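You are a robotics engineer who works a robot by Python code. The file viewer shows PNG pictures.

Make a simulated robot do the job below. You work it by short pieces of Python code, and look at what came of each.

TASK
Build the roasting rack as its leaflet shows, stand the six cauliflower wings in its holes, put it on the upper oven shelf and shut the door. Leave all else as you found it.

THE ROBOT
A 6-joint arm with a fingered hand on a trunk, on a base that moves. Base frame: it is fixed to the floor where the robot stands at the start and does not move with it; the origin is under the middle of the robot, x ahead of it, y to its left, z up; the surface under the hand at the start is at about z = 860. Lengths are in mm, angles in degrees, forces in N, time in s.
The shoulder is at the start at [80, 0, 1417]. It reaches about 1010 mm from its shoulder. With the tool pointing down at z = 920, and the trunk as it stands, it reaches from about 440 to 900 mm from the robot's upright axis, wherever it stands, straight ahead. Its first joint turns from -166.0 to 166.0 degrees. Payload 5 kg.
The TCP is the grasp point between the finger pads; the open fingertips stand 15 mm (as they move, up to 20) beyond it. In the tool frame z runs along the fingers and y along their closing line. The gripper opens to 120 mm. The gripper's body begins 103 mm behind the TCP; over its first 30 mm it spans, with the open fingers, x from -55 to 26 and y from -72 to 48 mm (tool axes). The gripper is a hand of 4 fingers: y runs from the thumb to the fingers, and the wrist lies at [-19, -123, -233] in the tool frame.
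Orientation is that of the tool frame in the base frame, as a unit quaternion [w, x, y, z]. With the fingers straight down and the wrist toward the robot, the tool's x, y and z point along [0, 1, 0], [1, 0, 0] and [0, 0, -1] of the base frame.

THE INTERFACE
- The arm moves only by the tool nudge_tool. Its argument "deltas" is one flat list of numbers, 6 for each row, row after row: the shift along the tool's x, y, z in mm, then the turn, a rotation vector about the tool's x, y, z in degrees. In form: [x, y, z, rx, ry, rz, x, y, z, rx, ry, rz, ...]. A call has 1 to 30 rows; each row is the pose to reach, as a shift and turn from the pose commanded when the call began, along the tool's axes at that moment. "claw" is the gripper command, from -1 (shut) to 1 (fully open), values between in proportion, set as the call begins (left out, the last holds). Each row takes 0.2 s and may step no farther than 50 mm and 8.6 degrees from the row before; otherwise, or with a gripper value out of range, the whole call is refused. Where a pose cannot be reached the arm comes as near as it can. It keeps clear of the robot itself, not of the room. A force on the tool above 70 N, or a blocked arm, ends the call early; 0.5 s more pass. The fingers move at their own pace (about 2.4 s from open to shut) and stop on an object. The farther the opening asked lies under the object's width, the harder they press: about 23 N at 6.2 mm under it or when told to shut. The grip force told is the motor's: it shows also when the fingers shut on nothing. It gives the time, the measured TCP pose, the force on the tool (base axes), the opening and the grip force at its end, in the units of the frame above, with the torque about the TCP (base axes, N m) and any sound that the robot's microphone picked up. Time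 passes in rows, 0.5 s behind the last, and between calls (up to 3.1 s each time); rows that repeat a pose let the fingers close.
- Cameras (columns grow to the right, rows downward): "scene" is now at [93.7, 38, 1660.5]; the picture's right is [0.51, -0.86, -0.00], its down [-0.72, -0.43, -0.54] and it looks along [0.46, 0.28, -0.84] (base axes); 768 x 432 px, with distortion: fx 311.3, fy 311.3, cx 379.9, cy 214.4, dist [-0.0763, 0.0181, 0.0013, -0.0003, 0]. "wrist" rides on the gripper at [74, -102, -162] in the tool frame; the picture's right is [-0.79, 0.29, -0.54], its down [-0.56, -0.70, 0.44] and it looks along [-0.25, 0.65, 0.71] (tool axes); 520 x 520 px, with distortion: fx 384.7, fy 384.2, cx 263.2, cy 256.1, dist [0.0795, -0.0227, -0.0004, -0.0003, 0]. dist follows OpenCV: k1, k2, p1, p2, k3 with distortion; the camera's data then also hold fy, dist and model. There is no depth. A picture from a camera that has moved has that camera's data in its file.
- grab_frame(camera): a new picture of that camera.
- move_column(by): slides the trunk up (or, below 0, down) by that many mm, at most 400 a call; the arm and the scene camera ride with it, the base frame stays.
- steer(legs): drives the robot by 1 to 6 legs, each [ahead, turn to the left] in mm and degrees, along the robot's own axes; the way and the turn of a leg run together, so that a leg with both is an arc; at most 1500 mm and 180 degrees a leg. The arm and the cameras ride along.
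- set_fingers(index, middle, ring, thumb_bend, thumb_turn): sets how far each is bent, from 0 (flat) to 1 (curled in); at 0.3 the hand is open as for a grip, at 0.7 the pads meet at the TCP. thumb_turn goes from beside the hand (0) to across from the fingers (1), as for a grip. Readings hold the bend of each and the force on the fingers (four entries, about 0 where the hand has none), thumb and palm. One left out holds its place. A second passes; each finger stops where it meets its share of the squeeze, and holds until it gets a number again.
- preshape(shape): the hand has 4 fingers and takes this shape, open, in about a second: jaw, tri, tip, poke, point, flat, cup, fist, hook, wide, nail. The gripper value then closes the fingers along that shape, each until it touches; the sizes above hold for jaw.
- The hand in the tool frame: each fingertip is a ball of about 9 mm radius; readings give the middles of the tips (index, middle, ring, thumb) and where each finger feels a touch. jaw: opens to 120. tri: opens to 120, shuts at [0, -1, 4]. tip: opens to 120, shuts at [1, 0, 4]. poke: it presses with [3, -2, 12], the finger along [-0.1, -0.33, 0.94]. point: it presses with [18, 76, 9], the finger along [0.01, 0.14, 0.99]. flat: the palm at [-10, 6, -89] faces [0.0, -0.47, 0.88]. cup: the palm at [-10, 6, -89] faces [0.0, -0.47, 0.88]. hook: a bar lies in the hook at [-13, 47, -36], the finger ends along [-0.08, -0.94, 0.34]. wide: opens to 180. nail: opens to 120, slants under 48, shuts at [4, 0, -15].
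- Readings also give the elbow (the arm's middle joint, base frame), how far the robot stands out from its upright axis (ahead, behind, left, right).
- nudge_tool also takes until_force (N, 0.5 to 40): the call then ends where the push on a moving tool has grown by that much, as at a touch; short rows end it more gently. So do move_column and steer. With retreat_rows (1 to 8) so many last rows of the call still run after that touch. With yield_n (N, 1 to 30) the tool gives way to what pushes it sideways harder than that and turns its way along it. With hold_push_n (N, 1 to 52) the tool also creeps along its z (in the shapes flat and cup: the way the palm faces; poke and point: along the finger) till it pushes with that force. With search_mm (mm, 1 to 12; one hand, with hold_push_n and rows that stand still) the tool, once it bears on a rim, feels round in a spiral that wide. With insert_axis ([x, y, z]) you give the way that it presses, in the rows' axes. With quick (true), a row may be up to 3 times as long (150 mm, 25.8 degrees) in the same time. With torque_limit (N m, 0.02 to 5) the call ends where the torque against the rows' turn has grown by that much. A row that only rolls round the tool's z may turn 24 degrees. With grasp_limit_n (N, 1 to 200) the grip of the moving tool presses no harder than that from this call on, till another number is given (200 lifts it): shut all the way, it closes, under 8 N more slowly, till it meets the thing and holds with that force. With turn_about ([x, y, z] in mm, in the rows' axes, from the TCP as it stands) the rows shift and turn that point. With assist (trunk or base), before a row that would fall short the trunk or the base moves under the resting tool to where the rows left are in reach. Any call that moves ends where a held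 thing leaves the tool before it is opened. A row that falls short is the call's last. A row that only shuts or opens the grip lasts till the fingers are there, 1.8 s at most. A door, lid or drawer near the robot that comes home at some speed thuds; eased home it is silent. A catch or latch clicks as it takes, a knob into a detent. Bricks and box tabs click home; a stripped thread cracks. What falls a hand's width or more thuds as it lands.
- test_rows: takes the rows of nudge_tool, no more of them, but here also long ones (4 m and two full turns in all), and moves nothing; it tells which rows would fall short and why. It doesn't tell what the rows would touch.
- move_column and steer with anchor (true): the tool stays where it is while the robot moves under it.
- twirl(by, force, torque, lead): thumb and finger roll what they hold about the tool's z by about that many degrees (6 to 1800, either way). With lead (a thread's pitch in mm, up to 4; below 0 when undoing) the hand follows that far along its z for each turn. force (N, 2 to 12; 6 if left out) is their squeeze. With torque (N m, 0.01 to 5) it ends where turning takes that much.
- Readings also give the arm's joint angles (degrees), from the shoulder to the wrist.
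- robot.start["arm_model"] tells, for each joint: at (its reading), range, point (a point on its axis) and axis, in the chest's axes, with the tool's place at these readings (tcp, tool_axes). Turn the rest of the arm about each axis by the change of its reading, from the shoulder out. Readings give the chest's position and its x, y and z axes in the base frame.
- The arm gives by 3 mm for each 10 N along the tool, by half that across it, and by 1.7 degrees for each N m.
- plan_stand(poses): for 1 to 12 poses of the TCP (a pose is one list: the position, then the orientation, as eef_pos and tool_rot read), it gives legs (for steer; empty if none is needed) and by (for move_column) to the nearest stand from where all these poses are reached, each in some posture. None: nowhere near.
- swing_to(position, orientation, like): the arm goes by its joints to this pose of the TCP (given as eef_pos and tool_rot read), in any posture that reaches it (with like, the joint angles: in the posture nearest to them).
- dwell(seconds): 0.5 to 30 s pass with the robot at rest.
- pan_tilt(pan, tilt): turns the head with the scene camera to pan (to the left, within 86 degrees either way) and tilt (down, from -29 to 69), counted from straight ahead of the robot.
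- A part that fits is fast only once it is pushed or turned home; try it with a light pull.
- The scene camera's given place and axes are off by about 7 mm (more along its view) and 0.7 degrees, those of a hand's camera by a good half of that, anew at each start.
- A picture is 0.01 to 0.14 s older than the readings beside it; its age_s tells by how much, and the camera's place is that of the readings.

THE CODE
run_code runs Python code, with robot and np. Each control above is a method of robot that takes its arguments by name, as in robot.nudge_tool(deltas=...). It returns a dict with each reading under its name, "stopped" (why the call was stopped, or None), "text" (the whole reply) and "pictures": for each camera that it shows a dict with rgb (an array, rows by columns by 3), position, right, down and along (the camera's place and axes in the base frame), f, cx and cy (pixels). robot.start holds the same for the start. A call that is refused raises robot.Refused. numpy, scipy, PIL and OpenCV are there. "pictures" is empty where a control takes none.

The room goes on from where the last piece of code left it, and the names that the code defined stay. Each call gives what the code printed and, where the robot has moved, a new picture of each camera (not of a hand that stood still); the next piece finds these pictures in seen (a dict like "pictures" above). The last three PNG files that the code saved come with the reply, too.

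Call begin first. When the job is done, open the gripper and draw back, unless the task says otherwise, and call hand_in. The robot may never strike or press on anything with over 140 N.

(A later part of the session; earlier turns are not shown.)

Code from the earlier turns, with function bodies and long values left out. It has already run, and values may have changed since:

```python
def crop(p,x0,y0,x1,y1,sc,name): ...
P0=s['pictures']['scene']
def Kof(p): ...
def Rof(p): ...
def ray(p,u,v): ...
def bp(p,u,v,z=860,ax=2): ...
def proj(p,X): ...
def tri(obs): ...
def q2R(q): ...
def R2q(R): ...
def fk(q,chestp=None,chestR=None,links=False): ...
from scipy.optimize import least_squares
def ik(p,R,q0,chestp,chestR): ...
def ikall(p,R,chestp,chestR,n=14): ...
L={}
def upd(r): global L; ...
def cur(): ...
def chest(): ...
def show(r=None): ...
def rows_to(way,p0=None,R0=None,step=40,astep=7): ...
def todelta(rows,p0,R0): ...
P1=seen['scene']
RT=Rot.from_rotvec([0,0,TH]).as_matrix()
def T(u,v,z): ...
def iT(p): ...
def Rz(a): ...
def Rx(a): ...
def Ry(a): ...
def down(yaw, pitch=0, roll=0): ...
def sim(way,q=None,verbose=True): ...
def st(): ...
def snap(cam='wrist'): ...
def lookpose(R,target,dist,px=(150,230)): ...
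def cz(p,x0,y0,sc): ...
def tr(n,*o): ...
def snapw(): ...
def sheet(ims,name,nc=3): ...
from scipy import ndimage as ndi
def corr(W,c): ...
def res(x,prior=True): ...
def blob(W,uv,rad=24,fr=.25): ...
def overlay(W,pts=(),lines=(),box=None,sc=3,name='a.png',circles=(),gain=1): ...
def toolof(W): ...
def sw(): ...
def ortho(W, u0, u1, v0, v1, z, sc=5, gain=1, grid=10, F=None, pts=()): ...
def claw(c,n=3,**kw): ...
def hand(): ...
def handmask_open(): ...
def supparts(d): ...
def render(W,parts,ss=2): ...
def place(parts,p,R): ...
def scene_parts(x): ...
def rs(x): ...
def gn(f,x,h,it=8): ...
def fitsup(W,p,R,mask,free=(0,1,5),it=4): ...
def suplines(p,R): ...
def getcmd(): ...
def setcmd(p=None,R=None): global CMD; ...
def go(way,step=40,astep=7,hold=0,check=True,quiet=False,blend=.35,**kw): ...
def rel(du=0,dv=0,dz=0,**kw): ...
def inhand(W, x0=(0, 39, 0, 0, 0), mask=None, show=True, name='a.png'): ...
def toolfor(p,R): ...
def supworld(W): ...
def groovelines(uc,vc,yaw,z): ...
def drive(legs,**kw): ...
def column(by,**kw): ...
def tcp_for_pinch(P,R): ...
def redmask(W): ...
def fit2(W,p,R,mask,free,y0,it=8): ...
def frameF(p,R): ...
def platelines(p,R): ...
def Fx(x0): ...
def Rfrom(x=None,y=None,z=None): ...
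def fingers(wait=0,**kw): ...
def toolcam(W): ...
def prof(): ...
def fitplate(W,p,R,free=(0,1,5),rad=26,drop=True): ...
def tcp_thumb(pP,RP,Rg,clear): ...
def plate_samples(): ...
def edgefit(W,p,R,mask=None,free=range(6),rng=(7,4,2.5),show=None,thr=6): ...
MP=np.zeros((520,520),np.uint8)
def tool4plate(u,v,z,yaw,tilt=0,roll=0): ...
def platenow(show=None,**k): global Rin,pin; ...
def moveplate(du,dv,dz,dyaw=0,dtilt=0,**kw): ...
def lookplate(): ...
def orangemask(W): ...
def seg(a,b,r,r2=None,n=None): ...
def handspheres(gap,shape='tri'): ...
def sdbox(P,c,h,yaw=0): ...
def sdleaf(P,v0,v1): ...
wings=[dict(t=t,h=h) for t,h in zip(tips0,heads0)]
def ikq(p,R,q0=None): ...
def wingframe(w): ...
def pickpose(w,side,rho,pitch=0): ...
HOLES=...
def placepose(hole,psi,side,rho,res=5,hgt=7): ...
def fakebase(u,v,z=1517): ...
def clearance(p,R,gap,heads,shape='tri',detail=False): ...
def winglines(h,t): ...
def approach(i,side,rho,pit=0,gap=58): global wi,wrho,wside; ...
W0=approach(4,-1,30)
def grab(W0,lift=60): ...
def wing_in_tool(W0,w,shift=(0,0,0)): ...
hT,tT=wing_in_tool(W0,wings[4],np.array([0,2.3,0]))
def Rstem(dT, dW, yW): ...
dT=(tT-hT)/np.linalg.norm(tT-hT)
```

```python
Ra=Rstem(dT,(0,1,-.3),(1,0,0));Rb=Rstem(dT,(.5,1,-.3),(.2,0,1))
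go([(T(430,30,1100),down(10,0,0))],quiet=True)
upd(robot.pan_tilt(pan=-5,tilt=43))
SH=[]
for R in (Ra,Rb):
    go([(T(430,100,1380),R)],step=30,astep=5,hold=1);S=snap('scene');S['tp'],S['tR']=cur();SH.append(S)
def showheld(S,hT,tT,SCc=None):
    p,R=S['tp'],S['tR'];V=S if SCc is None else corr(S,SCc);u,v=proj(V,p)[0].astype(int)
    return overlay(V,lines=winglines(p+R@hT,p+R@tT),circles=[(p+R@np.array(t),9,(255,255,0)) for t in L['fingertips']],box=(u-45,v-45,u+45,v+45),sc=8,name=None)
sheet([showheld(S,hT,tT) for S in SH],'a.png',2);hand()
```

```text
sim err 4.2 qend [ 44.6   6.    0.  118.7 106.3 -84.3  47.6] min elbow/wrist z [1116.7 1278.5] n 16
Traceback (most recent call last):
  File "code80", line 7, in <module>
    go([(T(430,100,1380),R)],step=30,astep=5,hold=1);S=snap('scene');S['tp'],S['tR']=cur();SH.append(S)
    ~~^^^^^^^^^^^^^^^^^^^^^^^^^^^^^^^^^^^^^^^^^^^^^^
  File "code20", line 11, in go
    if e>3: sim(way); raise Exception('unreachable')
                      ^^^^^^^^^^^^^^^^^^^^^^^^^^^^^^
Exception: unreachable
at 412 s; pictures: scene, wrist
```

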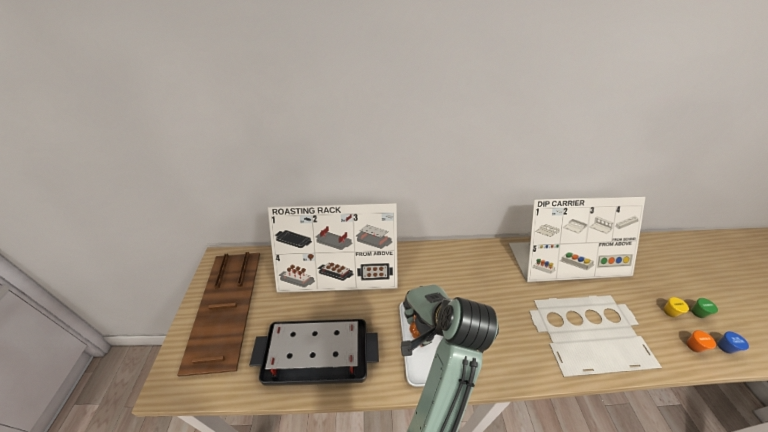

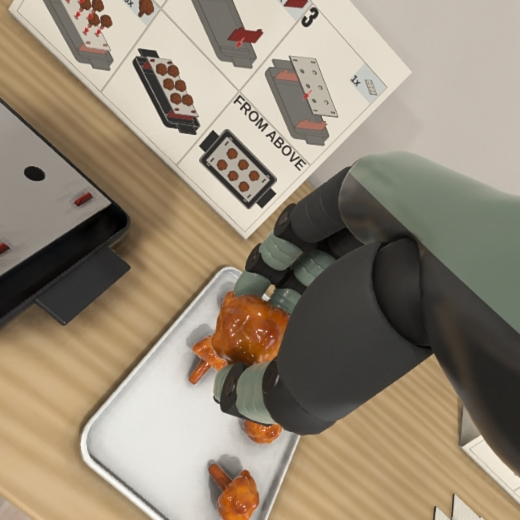

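```python
def jway(p,R,q1=None,n=None,q0=None,start=None):
    cp,cR=chest();q0=np.array(L['joint angles']) if q0 is None else q0
    if q1 is None:
        q1=ikq(p,R,q0)
        if q1 is None: q1=ikq(p,R)
    if q1 is None: raise Exception('no ik')
    p0,R0=start or getcmd();f0=fk(q0,cp,cR);dp=p0-f0[0]
    n=n or max(2,int(np.abs(q1-q0).max()/6)+1);way=[]
    for k in range(1,n):
        pp,RR=fk(q0+(q1-q0)*k/n,cp,cR);way.append((pp+dp*(1-k/n),RR))
    return way+[(p,R)]
def goj(p,R,zmin=940,**kw):
    way=jway(p,R);z=min(w[0][2] for w in way)
    if z<zmin: raise Exception('path dips to %.0f'%z)
    return go(way,**kw)
SH=[]
for R in (Ra,Rb):
    goj(T(430,100,1380),R,hold=1);S=snap('scene');S['tp'],S['tR']=cur();SH.append(S)
def showheld(S,hT,tT,SCc=None):
    p,R=S['tp'],S['tR'];V=S if SCc is None else corr(S,SCc);u,v=proj(V,p)[0].astype(int)
    return overlay(V,lines=winglines(p+R@hT,p+R@tT),circles=[(p+R@np.array(t),9,(255,255,0)) for t in L['fingertips']],box=(u-45,v-45,u+45,v+45),sc=8,name=None)
sheet([showheld(S,hT,tT) for S in SH],'a.png',2);hand()
```

```text
t 418.5 uvz [ 431.7  100.6 1379.4] y [1.0, -0.003, -0.001] z [0.003, 0.934, 0.357] F [-0.9 -1.4 -1. ] T [-0.01, -0.03, -0.03] gap 34.4 grip 4.3 q [45.0, 6.0, 0.0, 119.0, 106.0, -84.0, 48.0] stop None {'touch': [[7.5, 20.3, 4.0], [-8.2, 18.7, 4.1], None, [-0.6, -22.1, 4.9]]}
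t 421.8 uvz [ 429.7   99.9 1380.5] y [0.273, 0.152, 0.95] z [-0.192, 0.976, -0.101] F [-0.6 -0.1 -0.1] T [-0.02, 0.0, 0.0] gap 34.7 grip 5.2 q [36.0, 24.0, 0.0, 93.0, 132.0, -102.0, -29.0] stop None {'touch': [[8.1, 18.4, 4.4], [-9.3, 16.2, 3.0], None, [-1.1, -22.0, 4.0]]}
gap 34.7 grip 5.2 bend [0.59, 0.6, 1.0, 0.58, 1.0] ff [3.5, 3.1, 0.0, 0.0, 6.0, 0.1] tips [[11.4, 25.6, 4.6], [-11.3, 24.2, 3.5], [-33.3, -5.3, -77.0], [0.0, -28.7, 3.9]] {'touch': [[8.1, 18.4, 4.4], [-9.3, 16.2, 3.0], None, [-1.1, -22.0, 4.0]]}
at 422 s; pictures: scene, wrist, a.png
```

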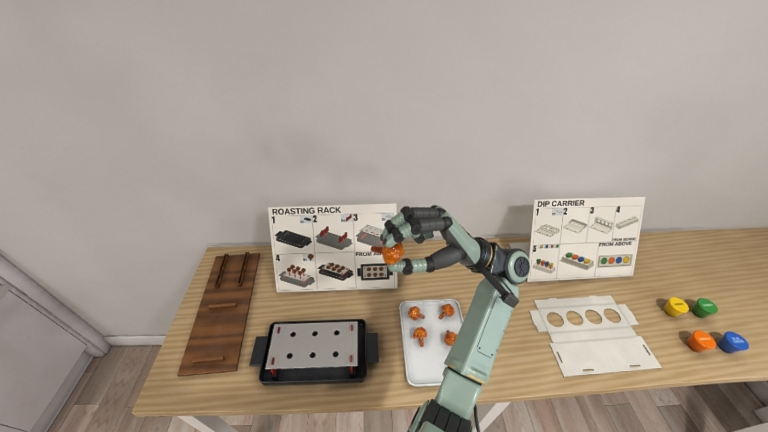

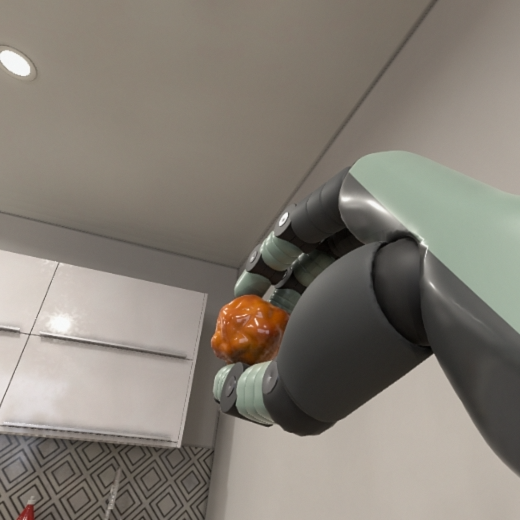

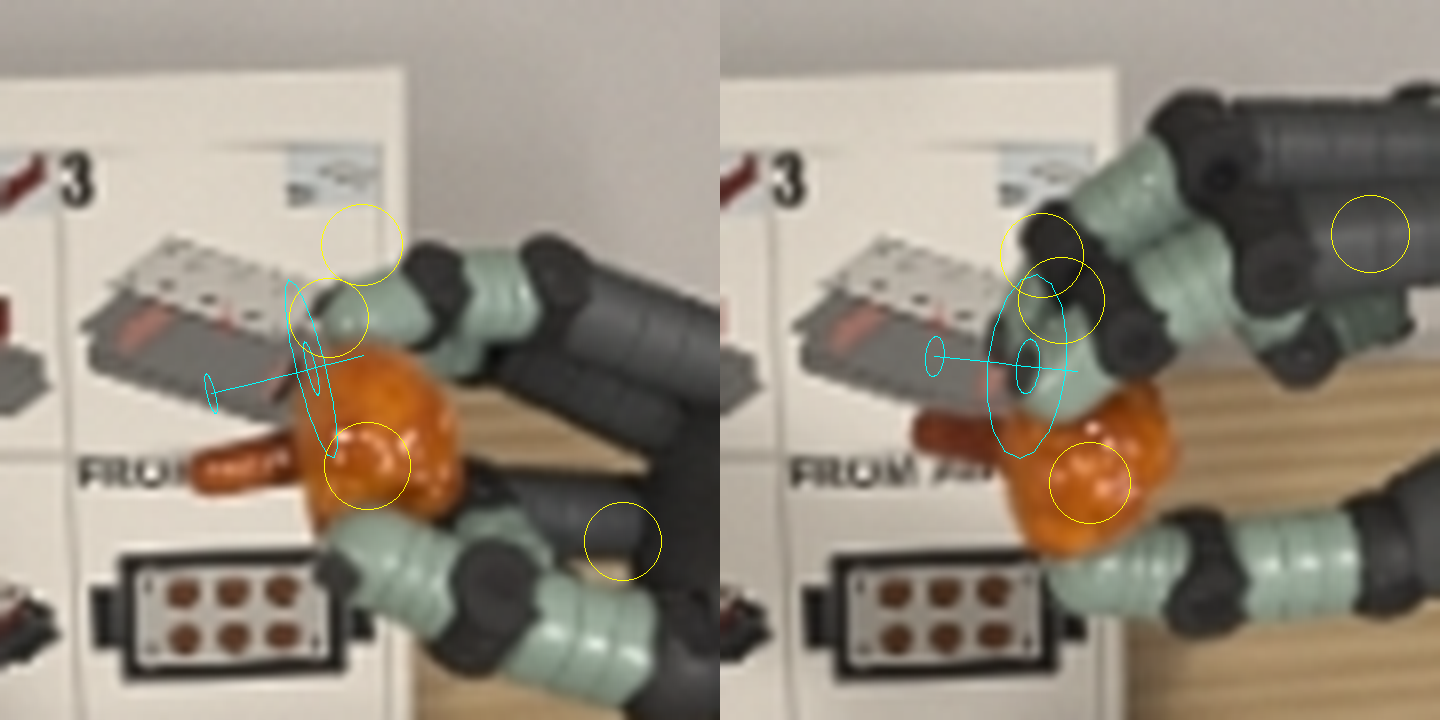

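```python
def darkspot(S,uv,rad=5):
    g=S['rgb'].astype(float).mean(2);x,y=np.round(uv).astype(int);sub=g[y-rad:y+rad+1,x-rad:x+rad+1]
    k=np.unravel_index(ndi.gaussian_filter(sub,1).argmin(),sub.shape);x,y=x-rad+k[1],y-rad+k[0];sub=g[y-4:y+5,x-4:x+5]
    w=np.clip(np.percentile(sub,80)*.9-sub,0,None);cy,cx=ndi.center_of_mass(w);return np.array([x-4+cx,y-4+cy])
SO=[]
S=SH[1]
for hk,uv in zip([(1,0),(1,1),(1,2),(0,0),(0,1),(0,2)],[(293,334),(315,333),(337,332),(289,355),(313,354),(335,353)]): SO.append((S,T(*HOLES[hk])-[0,0,1.5],darkspot(S,uv)))
Hb=[T(u,v,884.5) for u,v in [(637.6,660),(640.9,596.1),(573.8,656.8),(577,592.7),(509.7,653.4),(513,589.4)]]
for X,uv in zip(Hb,[(330,227),(348.5,229),(326,243),(345,245),(321,261),(341,263)]): SO.append((P1,X,darkspot(P1,uv)))
for X,uv in zip(Hb,[(271,160),(287,165),(261,174),(277,179),(250,188),(267,194)]): SO.append((P0,X,darkspot(P0,uv,3)))
for S,px in zip(SH,[[(3,372,553),(0,368,320)],[(3,1095-720,575),(1,1065-720,380)]]):
    p,R=S['tp'],S['tR'];u,v=proj(S,p)[0].astype(int)
    for k,X,Y in px: SO.append((S,p+R@np.array(L['fingertips'][k]),np.array([u-45+X/8-.5,v-45+Y/8-.5])))
def fs(x): return np.r_[np.concatenate([proj(corr(S,x),X)[0]-uv for S,X,uv in SO]),x[:3]/10*.5,x[3:]/.8*.5]
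o=least_squares(fs,np.zeros(6));SC=o.x;print(SC.round(2).tolist(),np.abs(o.fun[:-6]).max().round(2),np.sqrt(np.mean(o.fun[:-6]**2)).round(2))
def ss():
    S=corr(snap('scene'),SC);S['tp'],S['tR']=cur();return S
sheet([showheld(S,hT,tT,SC) for S in SH],'a.png',2)
```

```text
[-9.93, -16.12, 6.96, 0.39, 0.89, 0.11] 3.86 0.77
at 422 s; pictures: a.png
```

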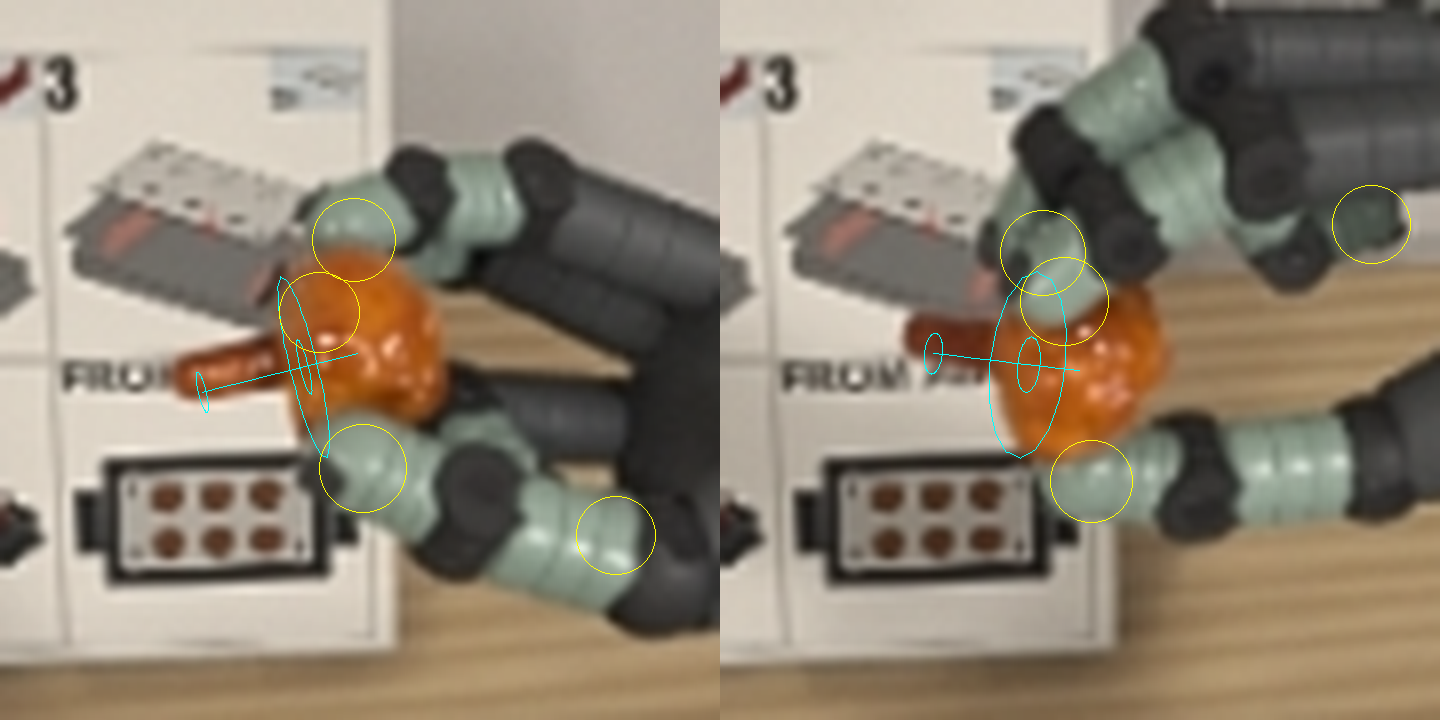

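```python
old=[(proj(corr(S,SC),S['tp'])[0].astype(int)) for S in SH]
SO.pop();o=least_squares(fs,np.zeros(6),loss='soft_l1',f_scale=.5);SC=o.x;print(SC.round(2).tolist(),o.fun[-14:-6].round(1))
def toolcam(W):
    Wt=dict(W);Wt['position']=W['tR'].T@(W['position']-W['tp']);Rr=W['tR'].T@Rof(W);Wt['right'],Wt['down'],Wt['along']=Rr.T;return Wt
def tri2(pxs):
    return tri([(toolcam(corr(S,SC)),c[0]-45+X/8-.5,c[1]-45+Y/8-.5) for S,c,(X,Y) in zip(SH,old,pxs)])
t2=tri2([(193,376),(922-720,335)]);b2=tri2([(275,357),(990-720,345)]);print(t2,b2,tT,tT-23*dT)
```

```text
[-6.68, -11.33, 9.36, 0.61, 0.68, 0.23] [ 0.1 -0.   0.2  0.  -0.4  0.6 -0.  -1. ]
(array([-20.2,   3.4,  30.7]), [0.1, 0.1]) (array([-9.1,  3.1, 17. ]), [0.7, 0.7]) [-19.6   1.5  30. ] [-5.6  1.5 11.8]
at 422 s; pictures: none, as the robot has not moved
```

```python
tT=np.array([-20,2.8,30.5]);hT=np.array([1.3,2.3,2.9])
def wingpose(hk,psi,res,depth):
    # depth: how far the stem tip's centre lies under the plate top
    dT=(tT-hT)/np.linalg.norm(tT-hT);yW=np.array([np.cos(np.radians(psi)),np.sin(np.radians(psi)),0]);xW=np.array([-yW[1],yW[0],0])
    dW=np.array([0,0,-1.])*np.cos(np.radians(res))+np.sign(dT[0])*xW*np.sin(np.radians(res))
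    R=Rstem(dT,dW,yW);tip=T(*(HOLES[hk]+dW*depth));return tip-R@tT,R
PLACED=[]
def hover(hk,psi,res=3):
    p,R=wingpose(hk,psi,res,-55);print(clearance(*wingpose(hk,psi,res,15),50,PLACED,detail=True))
    goj(p+[0,0,30],R,quiet=True);go([wingpose(hk,psi,res,-9)],step=15,hold=1);hand()
    W=sw();S=ss();h=T(*HOLES[hk]);p,R=W['tp'],W['tR']
    hl=[[h+[8.5*np.cos(a),8.5*np.sin(a),0] for a in np.linspace(0,2*np.pi,17)]]
    i1=overlay(W,lines=winglines(p+R@hT,p+R@tT)+hl,box=(120,240,360,480),sc=3,name=None)
    u,v=proj(S,h)[0].astype(int);i2=overlay(S,lines=hl,box=(u-45,v-45,u+45,v+45),sc=8,name=None)
    sheet([i1,i2],'a.png',2);return W
upd(robot.pan_tilt(pan=10,tilt=57))
W=hover((1,0),10)
```

```text
{'plate': 1.1, 'tabs': 19.8}
t 428.7 uvz [528.  368.2 964. ] y [0.985, 0.172, -0.015] z [-0.111, 0.562, -0.82] F [ 0.3 -0.7 -1. ] T [0.04, -0.01, 0.04] gap 35.7 grip 6.9 q [-6.0, 4.0, 0.0, 98.0, 32.0, -66.0, 5.0] stop None {'touch': [[8.2, 18.7, 4.3], [-8.8, 18.0, 2.5], None, [-0.6, -21.1, 5.4]]}
gap 35.7 grip 6.9 bend [0.59, 0.6, 1.0, 0.57, 1.0] ff [3.7, 2.7, 0.1, 0.0, 5.7, 0.1] tips [[10.5, 25.0, 4.8], [-12.1, 23.8, 4.2], [-33.5, -4.2, -77.8], [-0.6, -29.5, 2.7]] {'touch': [[8.2, 18.7, 4.3], [-8.8, 18.0, 2.5], None, [-0.6, -21.1, 5.4]]}
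at 429 s; pictures: scene, wrist, a.png
```

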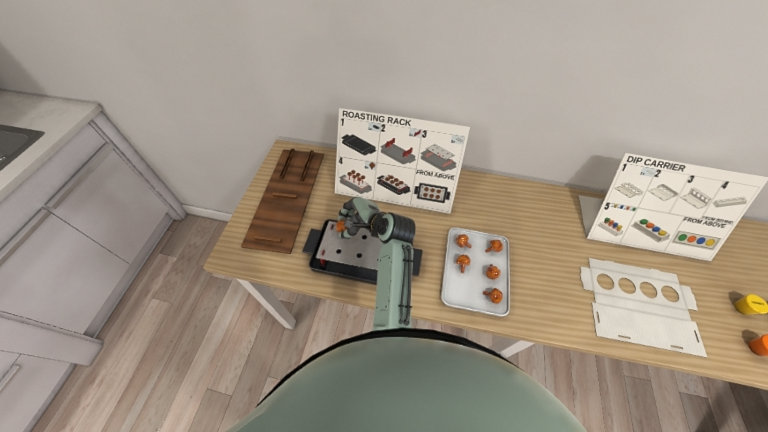

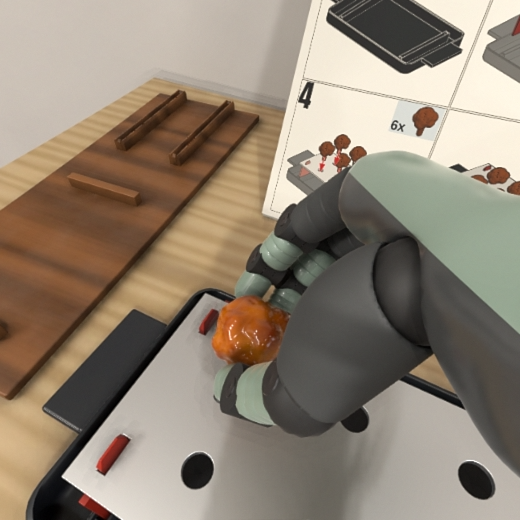

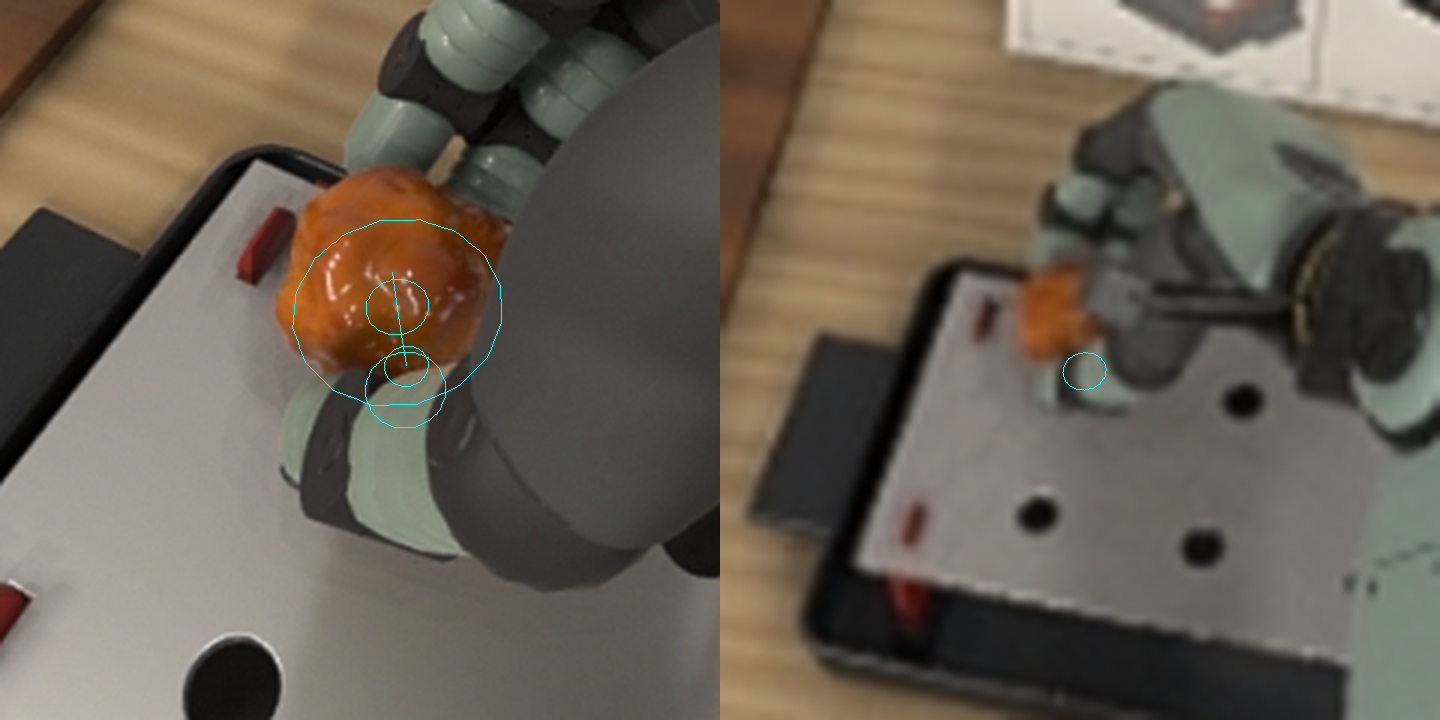

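```python
pR0,RR0=T(497,306,918.4),RT@Rz(-91.3)
_=edgefit(W,pR0,RR0,MP,free=(0,1,5))
def insert(hk,psi,res=3,depth=19):
    r=go([wingpose(hk,psi,res,depth)],step=2.5,until_force=2.5);hand()
    p,R=cur();print('tip depth',(918.4-(p+R@tT)[2]).round(1))
insert((1,0),10)
```

```text
plate 52 [498.7 306.3 918.4] [0.0, 0.0, -91.2] mad 0.23 in tool [-72.1 -39.5   6.7]
t 431.6 uvz [529.5 367.5 941.5] y [0.985, 0.174, -0.015] z [-0.111, 0.559, -0.822] F [-0.8 -1.1  0.1] T [0.03, -0.03, -0.01] gap 35.6 grip 6.7 q [-6.0, 4.0, 0.0, 94.0, 34.0, -62.0, 3.0] stop stopped in row 12: the force on the tool changed by as much as was asked; the commanded pose now lies on the row's line, as far along as the tool got {'touch': [[8.5, 18.7, 4.2], [-10.4, 17.8, 5.0], None, [-0.9, -21.6, 4.4]], 'stopped in row 12': "the force on the tool changed by as much as was asked; the commanded pose now lies on the row's line, as far along as the tool got"}
gap 35.6 grip 6.7 bend [0.59, 0.6, 1.0, 0.57, 1.0] ff [3.9, 3.3, 0.0, 0.0, 5.9, 0.0] tips [[10.5, 25.0, 4.8], [-12.1, 23.8, 4.2], [-33.5, -4.2, -77.8], [-0.6, -29.5, 2.7]] {'touch': [[8.5, 18.7, 4.2], [-10.4, 17.8, 5.0], None, [-0.9, -21.6, 4.4]]}
tip depth 13.4
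at 432 s; pictures: scene, wrist
```

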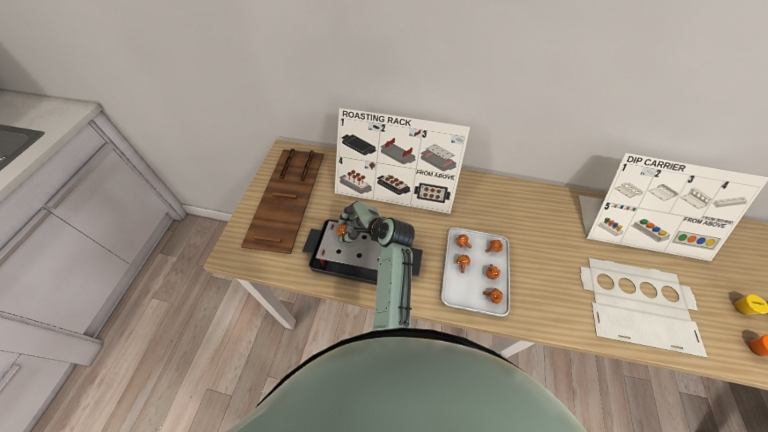

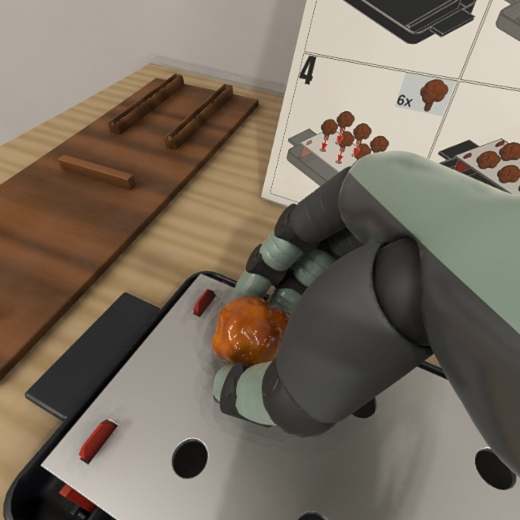

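```python
def release(hk,gap=54):
    rel(0,0,.7,claw=gap/60-1,hold=4,quiet=True);hand()
    W1=sw();rel(0,0,70,step=12,quiet=True);W2=sw();PLACED.append(HOLES[hk]+[0,0,8])
    h=T(*HOLES[hk]);ln=winglines(h+[0,0,12],h-[0,0,23])
    sheet([overlay(W1,lines=ln,box=(120,220,380,480),sc=2.8,name=None),overlay(W2,lines=ln,box=(120,260,380,520),sc=2.8,name=None)],'b.png',2)
release((1,0))
```

```text
gap 54.9 grip 0.0 bend [0.52, 0.52, 0.95, 0.51, 1.0] ff [0.1, 1.9, 0.1, 0.1, 0.1, 0.1] tips [[10.8, 36.2, 4.9], [-10.6, 35.2, 5.5], [-32.8, -8.4, -64.7], [0.8, -37.9, 2.5]] {'touch': [None, [-14.8, 33.9, 15.2], None, None]}
at 436 s; pictures: scene, wrist, b.png
```

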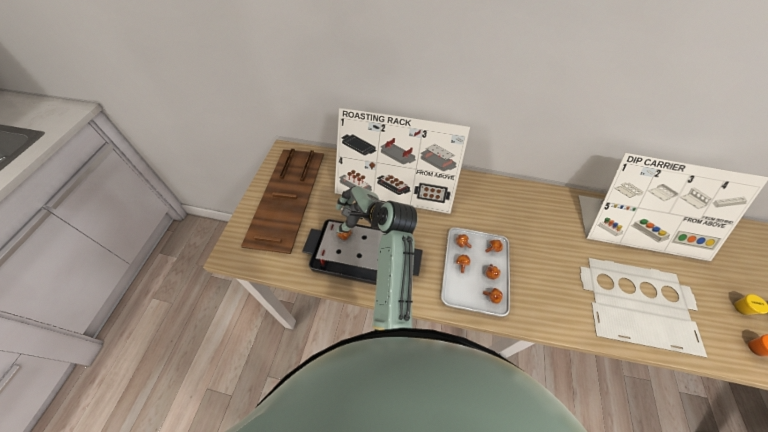

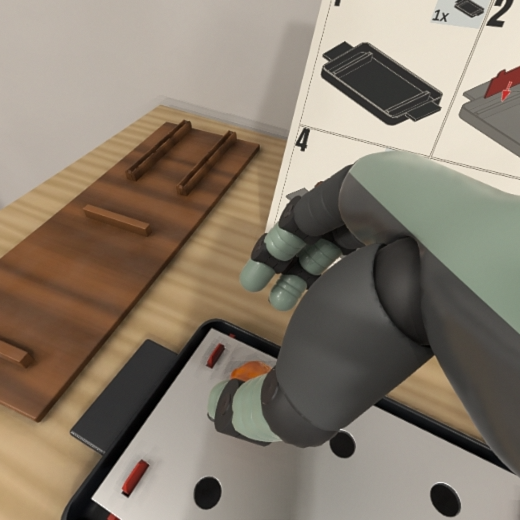

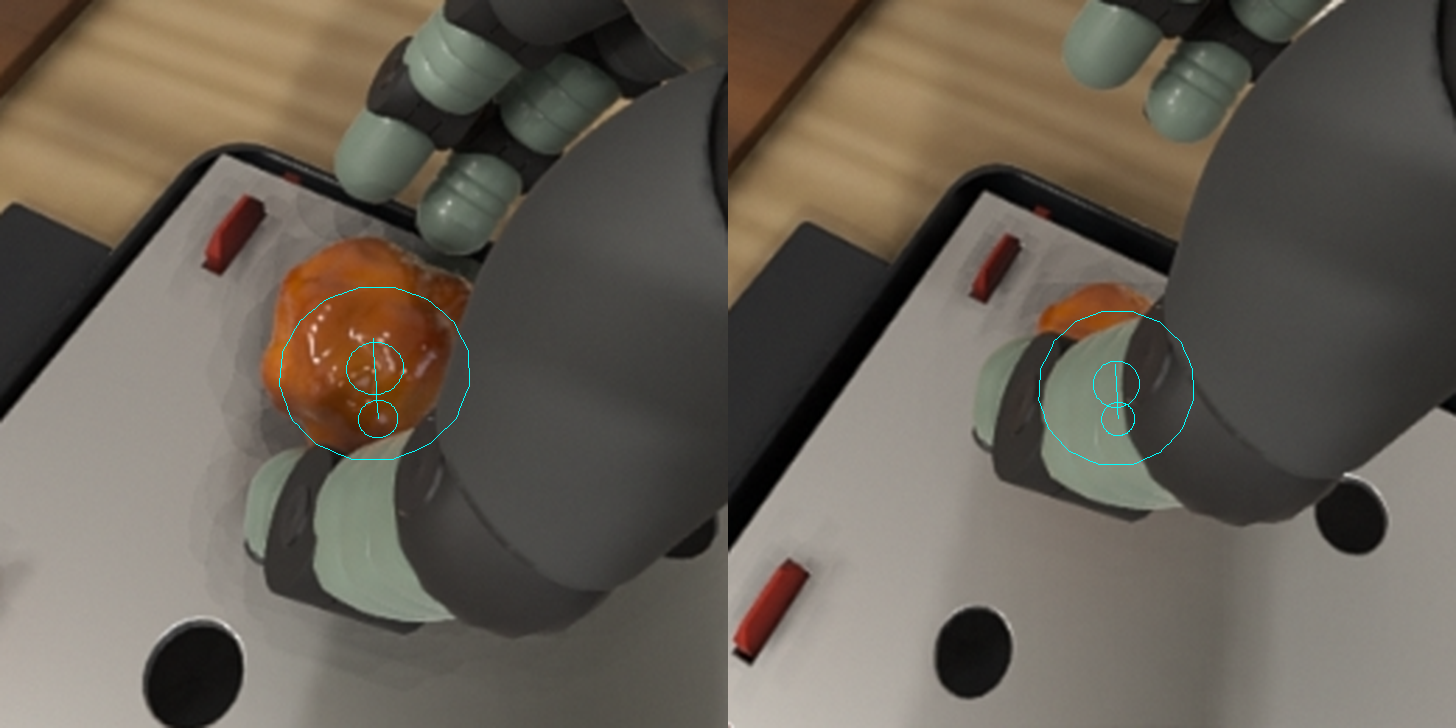

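```python
def release(hk,gap=54):
    rel(0,0,1.8,claw=gap/60-1,hold=4,quiet=True);hand()
    W1=sw();rel(0,0,70,step=12,quiet=True);W2=sw();PLACED.append(HOLES[hk]+[0,0,8])
    h=T(*HOLES[hk]);ln=winglines(h+[0,0,12],h-[0,0,23])
    sheet([overlay(W1,lines=ln,box=(120,220,380,480),sc=2.8,name=None),overlay(W2,lines=ln,box=(120,260,380,520),sc=2.8,name=None)],'b.png',2)
def transit(i,side,rho,pit=0):
    p,R=pickpose(wings[i],side,rho,pit);goj(p+[0,0,120],R,quiet=True,zmin=985)
transit(5,1,27)
W0=approach(5,1,27,gap=57)
```

```text
t 445.2 uvz [ 426.7 -106.4  884.9] y [0.952, -0.308, 0.006] z [0.144, 0.43, -0.891] F [-0.   0.5 -0.8] T [0.01, -0.0, 0.02] gap 57.3 grip 0.0 q [56.0, 5.0, 0.0, 86.0, 42.0, -75.0, -33.0] stop None 
gap 57.3 grip 0.0 bend [0.51, 0.51, 0.95, 0.5, 1.0] ff [0.0, 0.0, 0.0, 0.0, 0.0, 0.0] tips [[11.2, 37.1, 4.6], [-10.9, 37.2, 3.5], [-32.8, -8.4, -64.7], [0.8, -37.9, 2.5]] {}
at 445 s; pictures: scene, wrist, a.png
```

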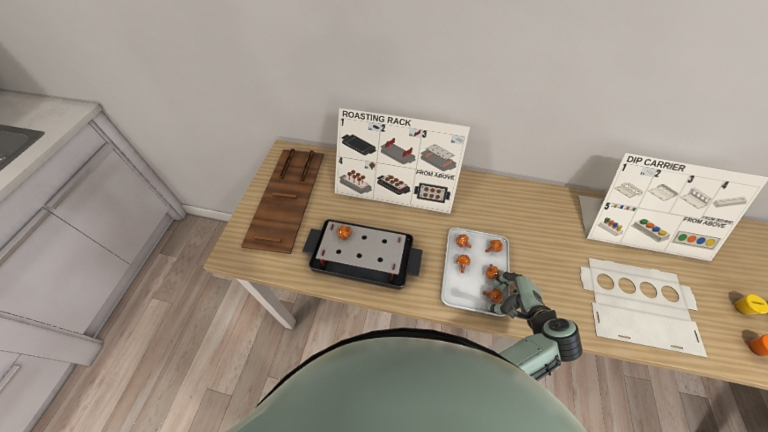

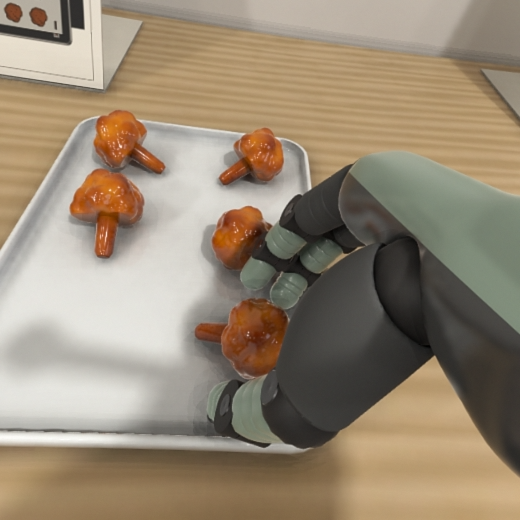

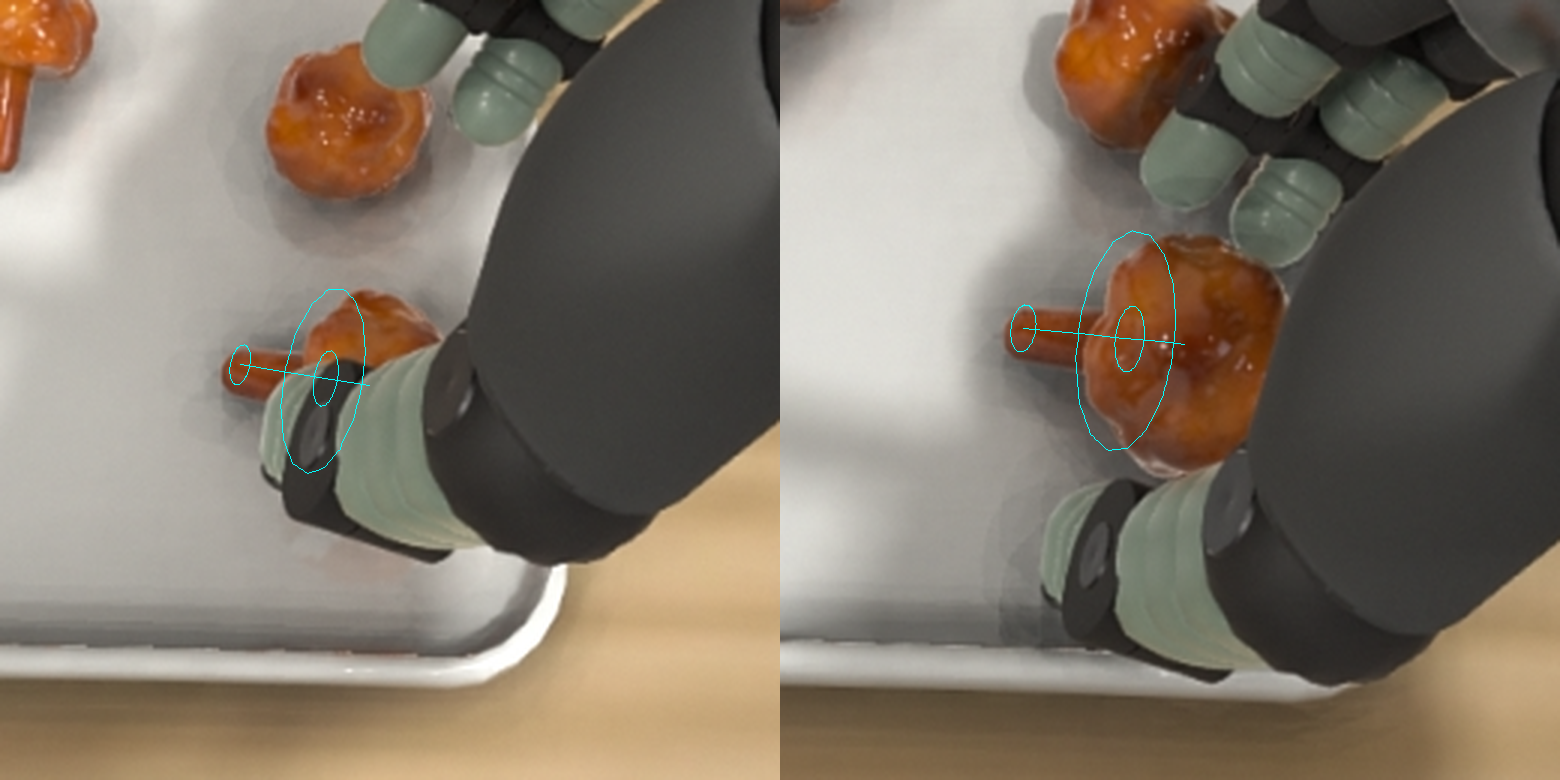

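```python
def grab(W0,lift=60,box=(170,260,330,420)):
    claw(-.5,7,grasp_limit_n=7);hand();st()
    W1=sw()
    rel(0,0,lift,step=8,hold=1);hand()
    W2=sw()
    sheet([overlay(V,box=box,sc=3.3,name=None) for V in (W0,W1,W2)],'a.png',3);return W1,W2
rel(-.8,-1.3,0,quiet=True);W0=sw()
W1,W2=grab(W0)
```

```text
gap 35.1 grip 6.9 bend [0.58, 0.59, 1.0, 0.58, 1.0] ff [4.7, 1.5, 0.1, 0.0, 5.9, 0.0] tips [[10.9, 26.7, 5.4], [-11.3, 24.4, 3.3], [-32.6, -7.0, -76.5], [-0.4, -28.9, 4.1]] {'touch': [[7.2, 21.0, 5.3], [-7.6, 18.9, 3.7], None, [-2.4, -21.0, 4.1]]}
t 447.8 uvz [ 426.  -106.6  885.9] y [0.951, -0.309, -0.001] z [0.139, 0.431, -0.891] F [-0.   0.   0.4] T [-0.03, 0.01, -0.01] gap 35.1 grip 6.9 q [56.0, 5.0, 0.0, 86.0, 42.0, -76.0, -32.0] stop None {'touch': [[7.2, 21.0, 5.3], [-7.6, 18.9, 3.7], None, [-2.4, -21.0, 4.1]]}
t 449.8 uvz [ 425.9 -106.8  945.2] y [0.952, -0.307, -0.003] z [0.136, 0.432, -0.892] F [0.3 0.3 0.4] T [-0.01, -0.03, 0.03] gap 35.3 grip 6.8 q [56.0, 5.0, 0.0, 96.0, 41.0, -83.0, -26.0] stop None {'touch': [[9.4, 21.1, 5.2], [-7.9, 17.8, 4.1], None, [-0.8, -20.8, 4.4]]}
gap 35.3 grip 6.8 bend [0.58, 0.59, 1.0, 0.58, 1.0] ff [4.1, 1.7, 0.0, 0.1, 6.1, 0.0] tips [[11.3, 26.3, 5.9], [-11.3, 24.4, 3.3], [-32.2, -4.8, -77.6], [-1.6, -29.9, 3.2]] {'touch': [[9.4, 21.1, 5.2], [-7.9, 17.8, 4.1], None, [-0.8, -20.8, 4.4]]}
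at 450 s; pictures: scene, wrist, a.png
```

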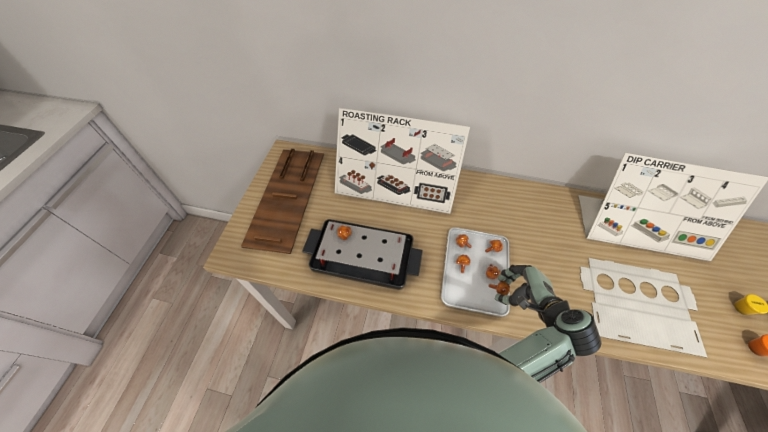

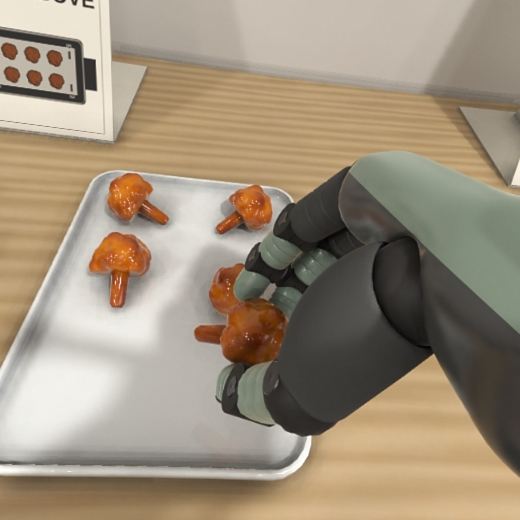

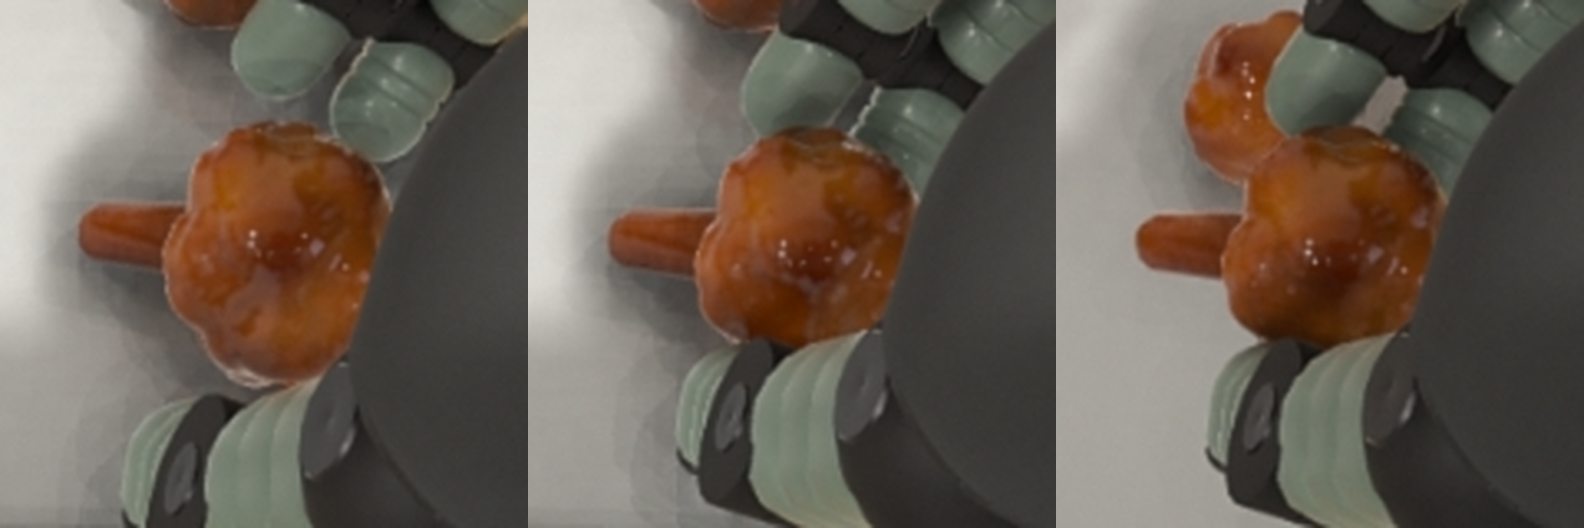

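```python
def fixtip(W2,uv,f=.7):
    global hT,tT
    o,d=ray(toolcam(W2),*uv);t2=o+d*((tT-o)@d);print('tip shift',t2-tT);hT=hT+f*(t2-tT);tT=t2
hT,tT=wing_in_tool(W0,wings[5]);fixtip(W2,(199.5,332.5));print(hT,tT)
for psi in(15,25,35,45):
    for res in(3,10):
        p,R=wingpose((0,0),psi,res,14);q=ikq(p+[0,0,60],R);print(psi,res,None if q is None else q[4:].round(),clearance(p,R,54,PLACED,detail=True))
```

```text
tip shift [-1.3 -1.8  0.6]
[-1.4 -0.1  2.9] [19.6 -0.7 29.6]
15 3 [-46. -88.  12.] {'plate': 1.9, 'w0': -0.5}
15 10 [-39. -87.  12.] {'plate': 2.8, 'w0': -1.9}
25 3 [-41. -81.   4.] {'plate': 1.9, 'w0': 0.8}
25 10 [-33. -81.   3.] {'plate': 2.8, 'w0': -1.5}
35 3 [-34. -75.  -6.] {'plate': 1.9, 'tabs': 21.2, 'w0': 4.0}
35 10 [-26. -75.  -8.] {'plate': 2.8, 'tabs': 23.3, 'w0': 1.1}
45 3 [-25. -69. -18.] {'plate': 1.9, 'tabs': 14.9, 'w0': 8.7}
45 10 [-16. -71. -20.] {'plate': 2.8, 'tabs': 17.2, 'w0': 5.5}
at 450 s; pictures: none, as the robot has not moved
```

```python
HOLES={k:v+[.6,0,0] for k,v in HOLES.items()}
def hover(hk,psi,res=3):
    p,R=wingpose(hk,psi,res,-55);print(clearance(*wingpose(hk,psi,res,14),50,PLACED,detail=True))
    goj(p+[0,0,25],R,quiet=True,zmin=985);go([wingpose(hk,psi,res,-9)],step=15,hold=1);hand()
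    W=sw();S=ss();h=T(*HOLES[hk]);p,R=W['tp'],W['tR']
    hl=[[h+[8.5*np.cos(a),8.5*np.sin(a),0] for a in np.linspace(0,2*np.pi,17)]]
    i1=overlay(W,lines=winglines(p+R@hT,p+R@tT)+hl,box=(120,240,360,480),sc=3,name=None)
    u,v=proj(S,h)[0].astype(int);i2=overlay(S,lines=hl,box=(u-45,v-45,u+45,v+45),sc=8,name=None)
    sheet([i1,i2],'a.png',2);return W
rel(0,0,50,quiet=True)
W=hover((0,0),42)
```

```text
{'plate': 1.9, 'tabs': 16.3, 'w0': 7.3}
Traceback (most recent call last):
  File "code90", line 12, in <module>
    W=hover((0,0),42)
  File "code90", line 5, in hover
    goj(p+[0,0,25],R,quiet=True,zmin=985);go([wingpose(hk,psi,res,-9)],step=15,hold=1);hand()
    ~~~^^^^^^^^^^^^^^^^^^^^^^^^^^^^^^^^^^
  File "code81", line 15, in goj
    if z<zmin: raise Exception('path dips to %.0f'%z)
               ^^^^^^^^^^^^^^^^^^^^^^^^^^^^^^^^^^^^^^
Exception: path dips to 968
at 451 s; pictures: scene, wrist
```

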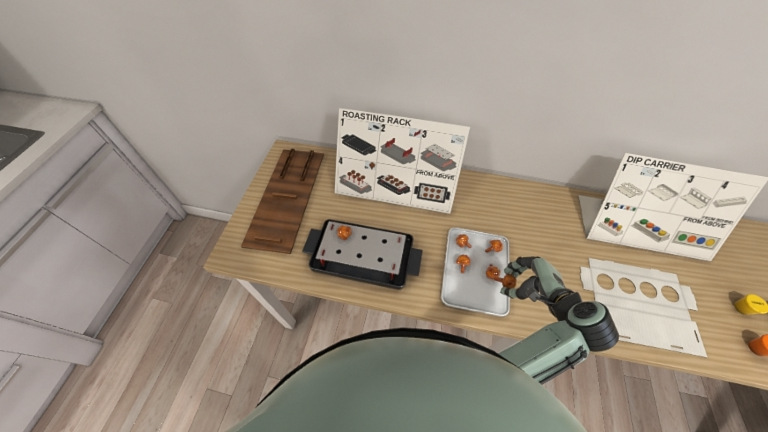

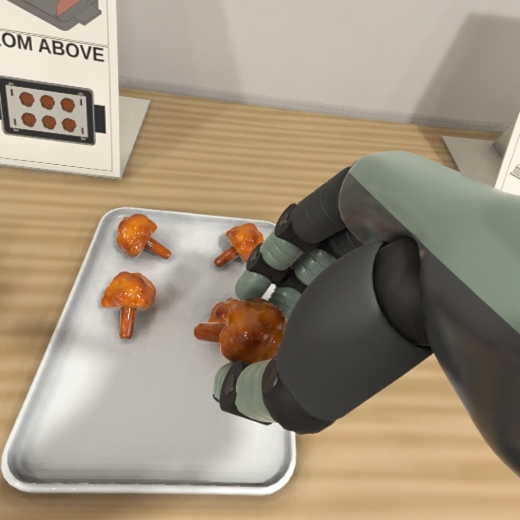

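```python
def goj(p,R,zmin=985,**kw):
    e,qs=sim([(p,R)],verbose=False)
    if e<.5 and np.abs(qs[:,5]).min()>20 and np.abs(qs[:,5]).max()<112: return go([(p,R)],check=False,**kw)
    way=jway(p,R);zlo=min(zmin,p[2],cur()[0][2])
    way=[(np.array([a[0],a[1],max(a[2],zlo)]),b) for a,b in way]
    return go(way,**kw)
rel(0,0,25,quiet=True)
W=hover((0,0),42)
```

```text
{'plate': 1.9, 'tabs': 16.3, 'w0': 7.3}
t 456.2 uvz [467.4 370.9 963. ] y [0.746, 0.666, 0.012] z [0.393, -0.426, -0.815] F [ 0.6 -0.1 -0.2] T [-0.01, -0.01, -0.01] gap 34.5 grip 6.5 q [-39.0, -4.0, 0.0, 110.0, -29.0, -65.0, -11.0] stop None {'touch': [[9.4, 21.7, 5.2], [-7.5, 19.8, 4.0], None, [-1.0, -20.3, 5.1]]}
gap 34.5 grip 6.5 bend [0.58, 0.59, 1.0, 0.58, 1.0] ff [4.5, 1.8, 0.0, 0.1, 6.0, 0.0] tips [[12.0, 26.8, 4.8], [-11.2, 24.3, 4.9], [-32.2, -4.8, -77.6], [0.4, -28.2, 3.8]] {'touch': [[9.4, 21.7, 5.2], [-7.5, 19.8, 4.0], None, [-1.0, -20.3, 5.1]]}
at 456 s; pictures: scene, wrist, a.png
```

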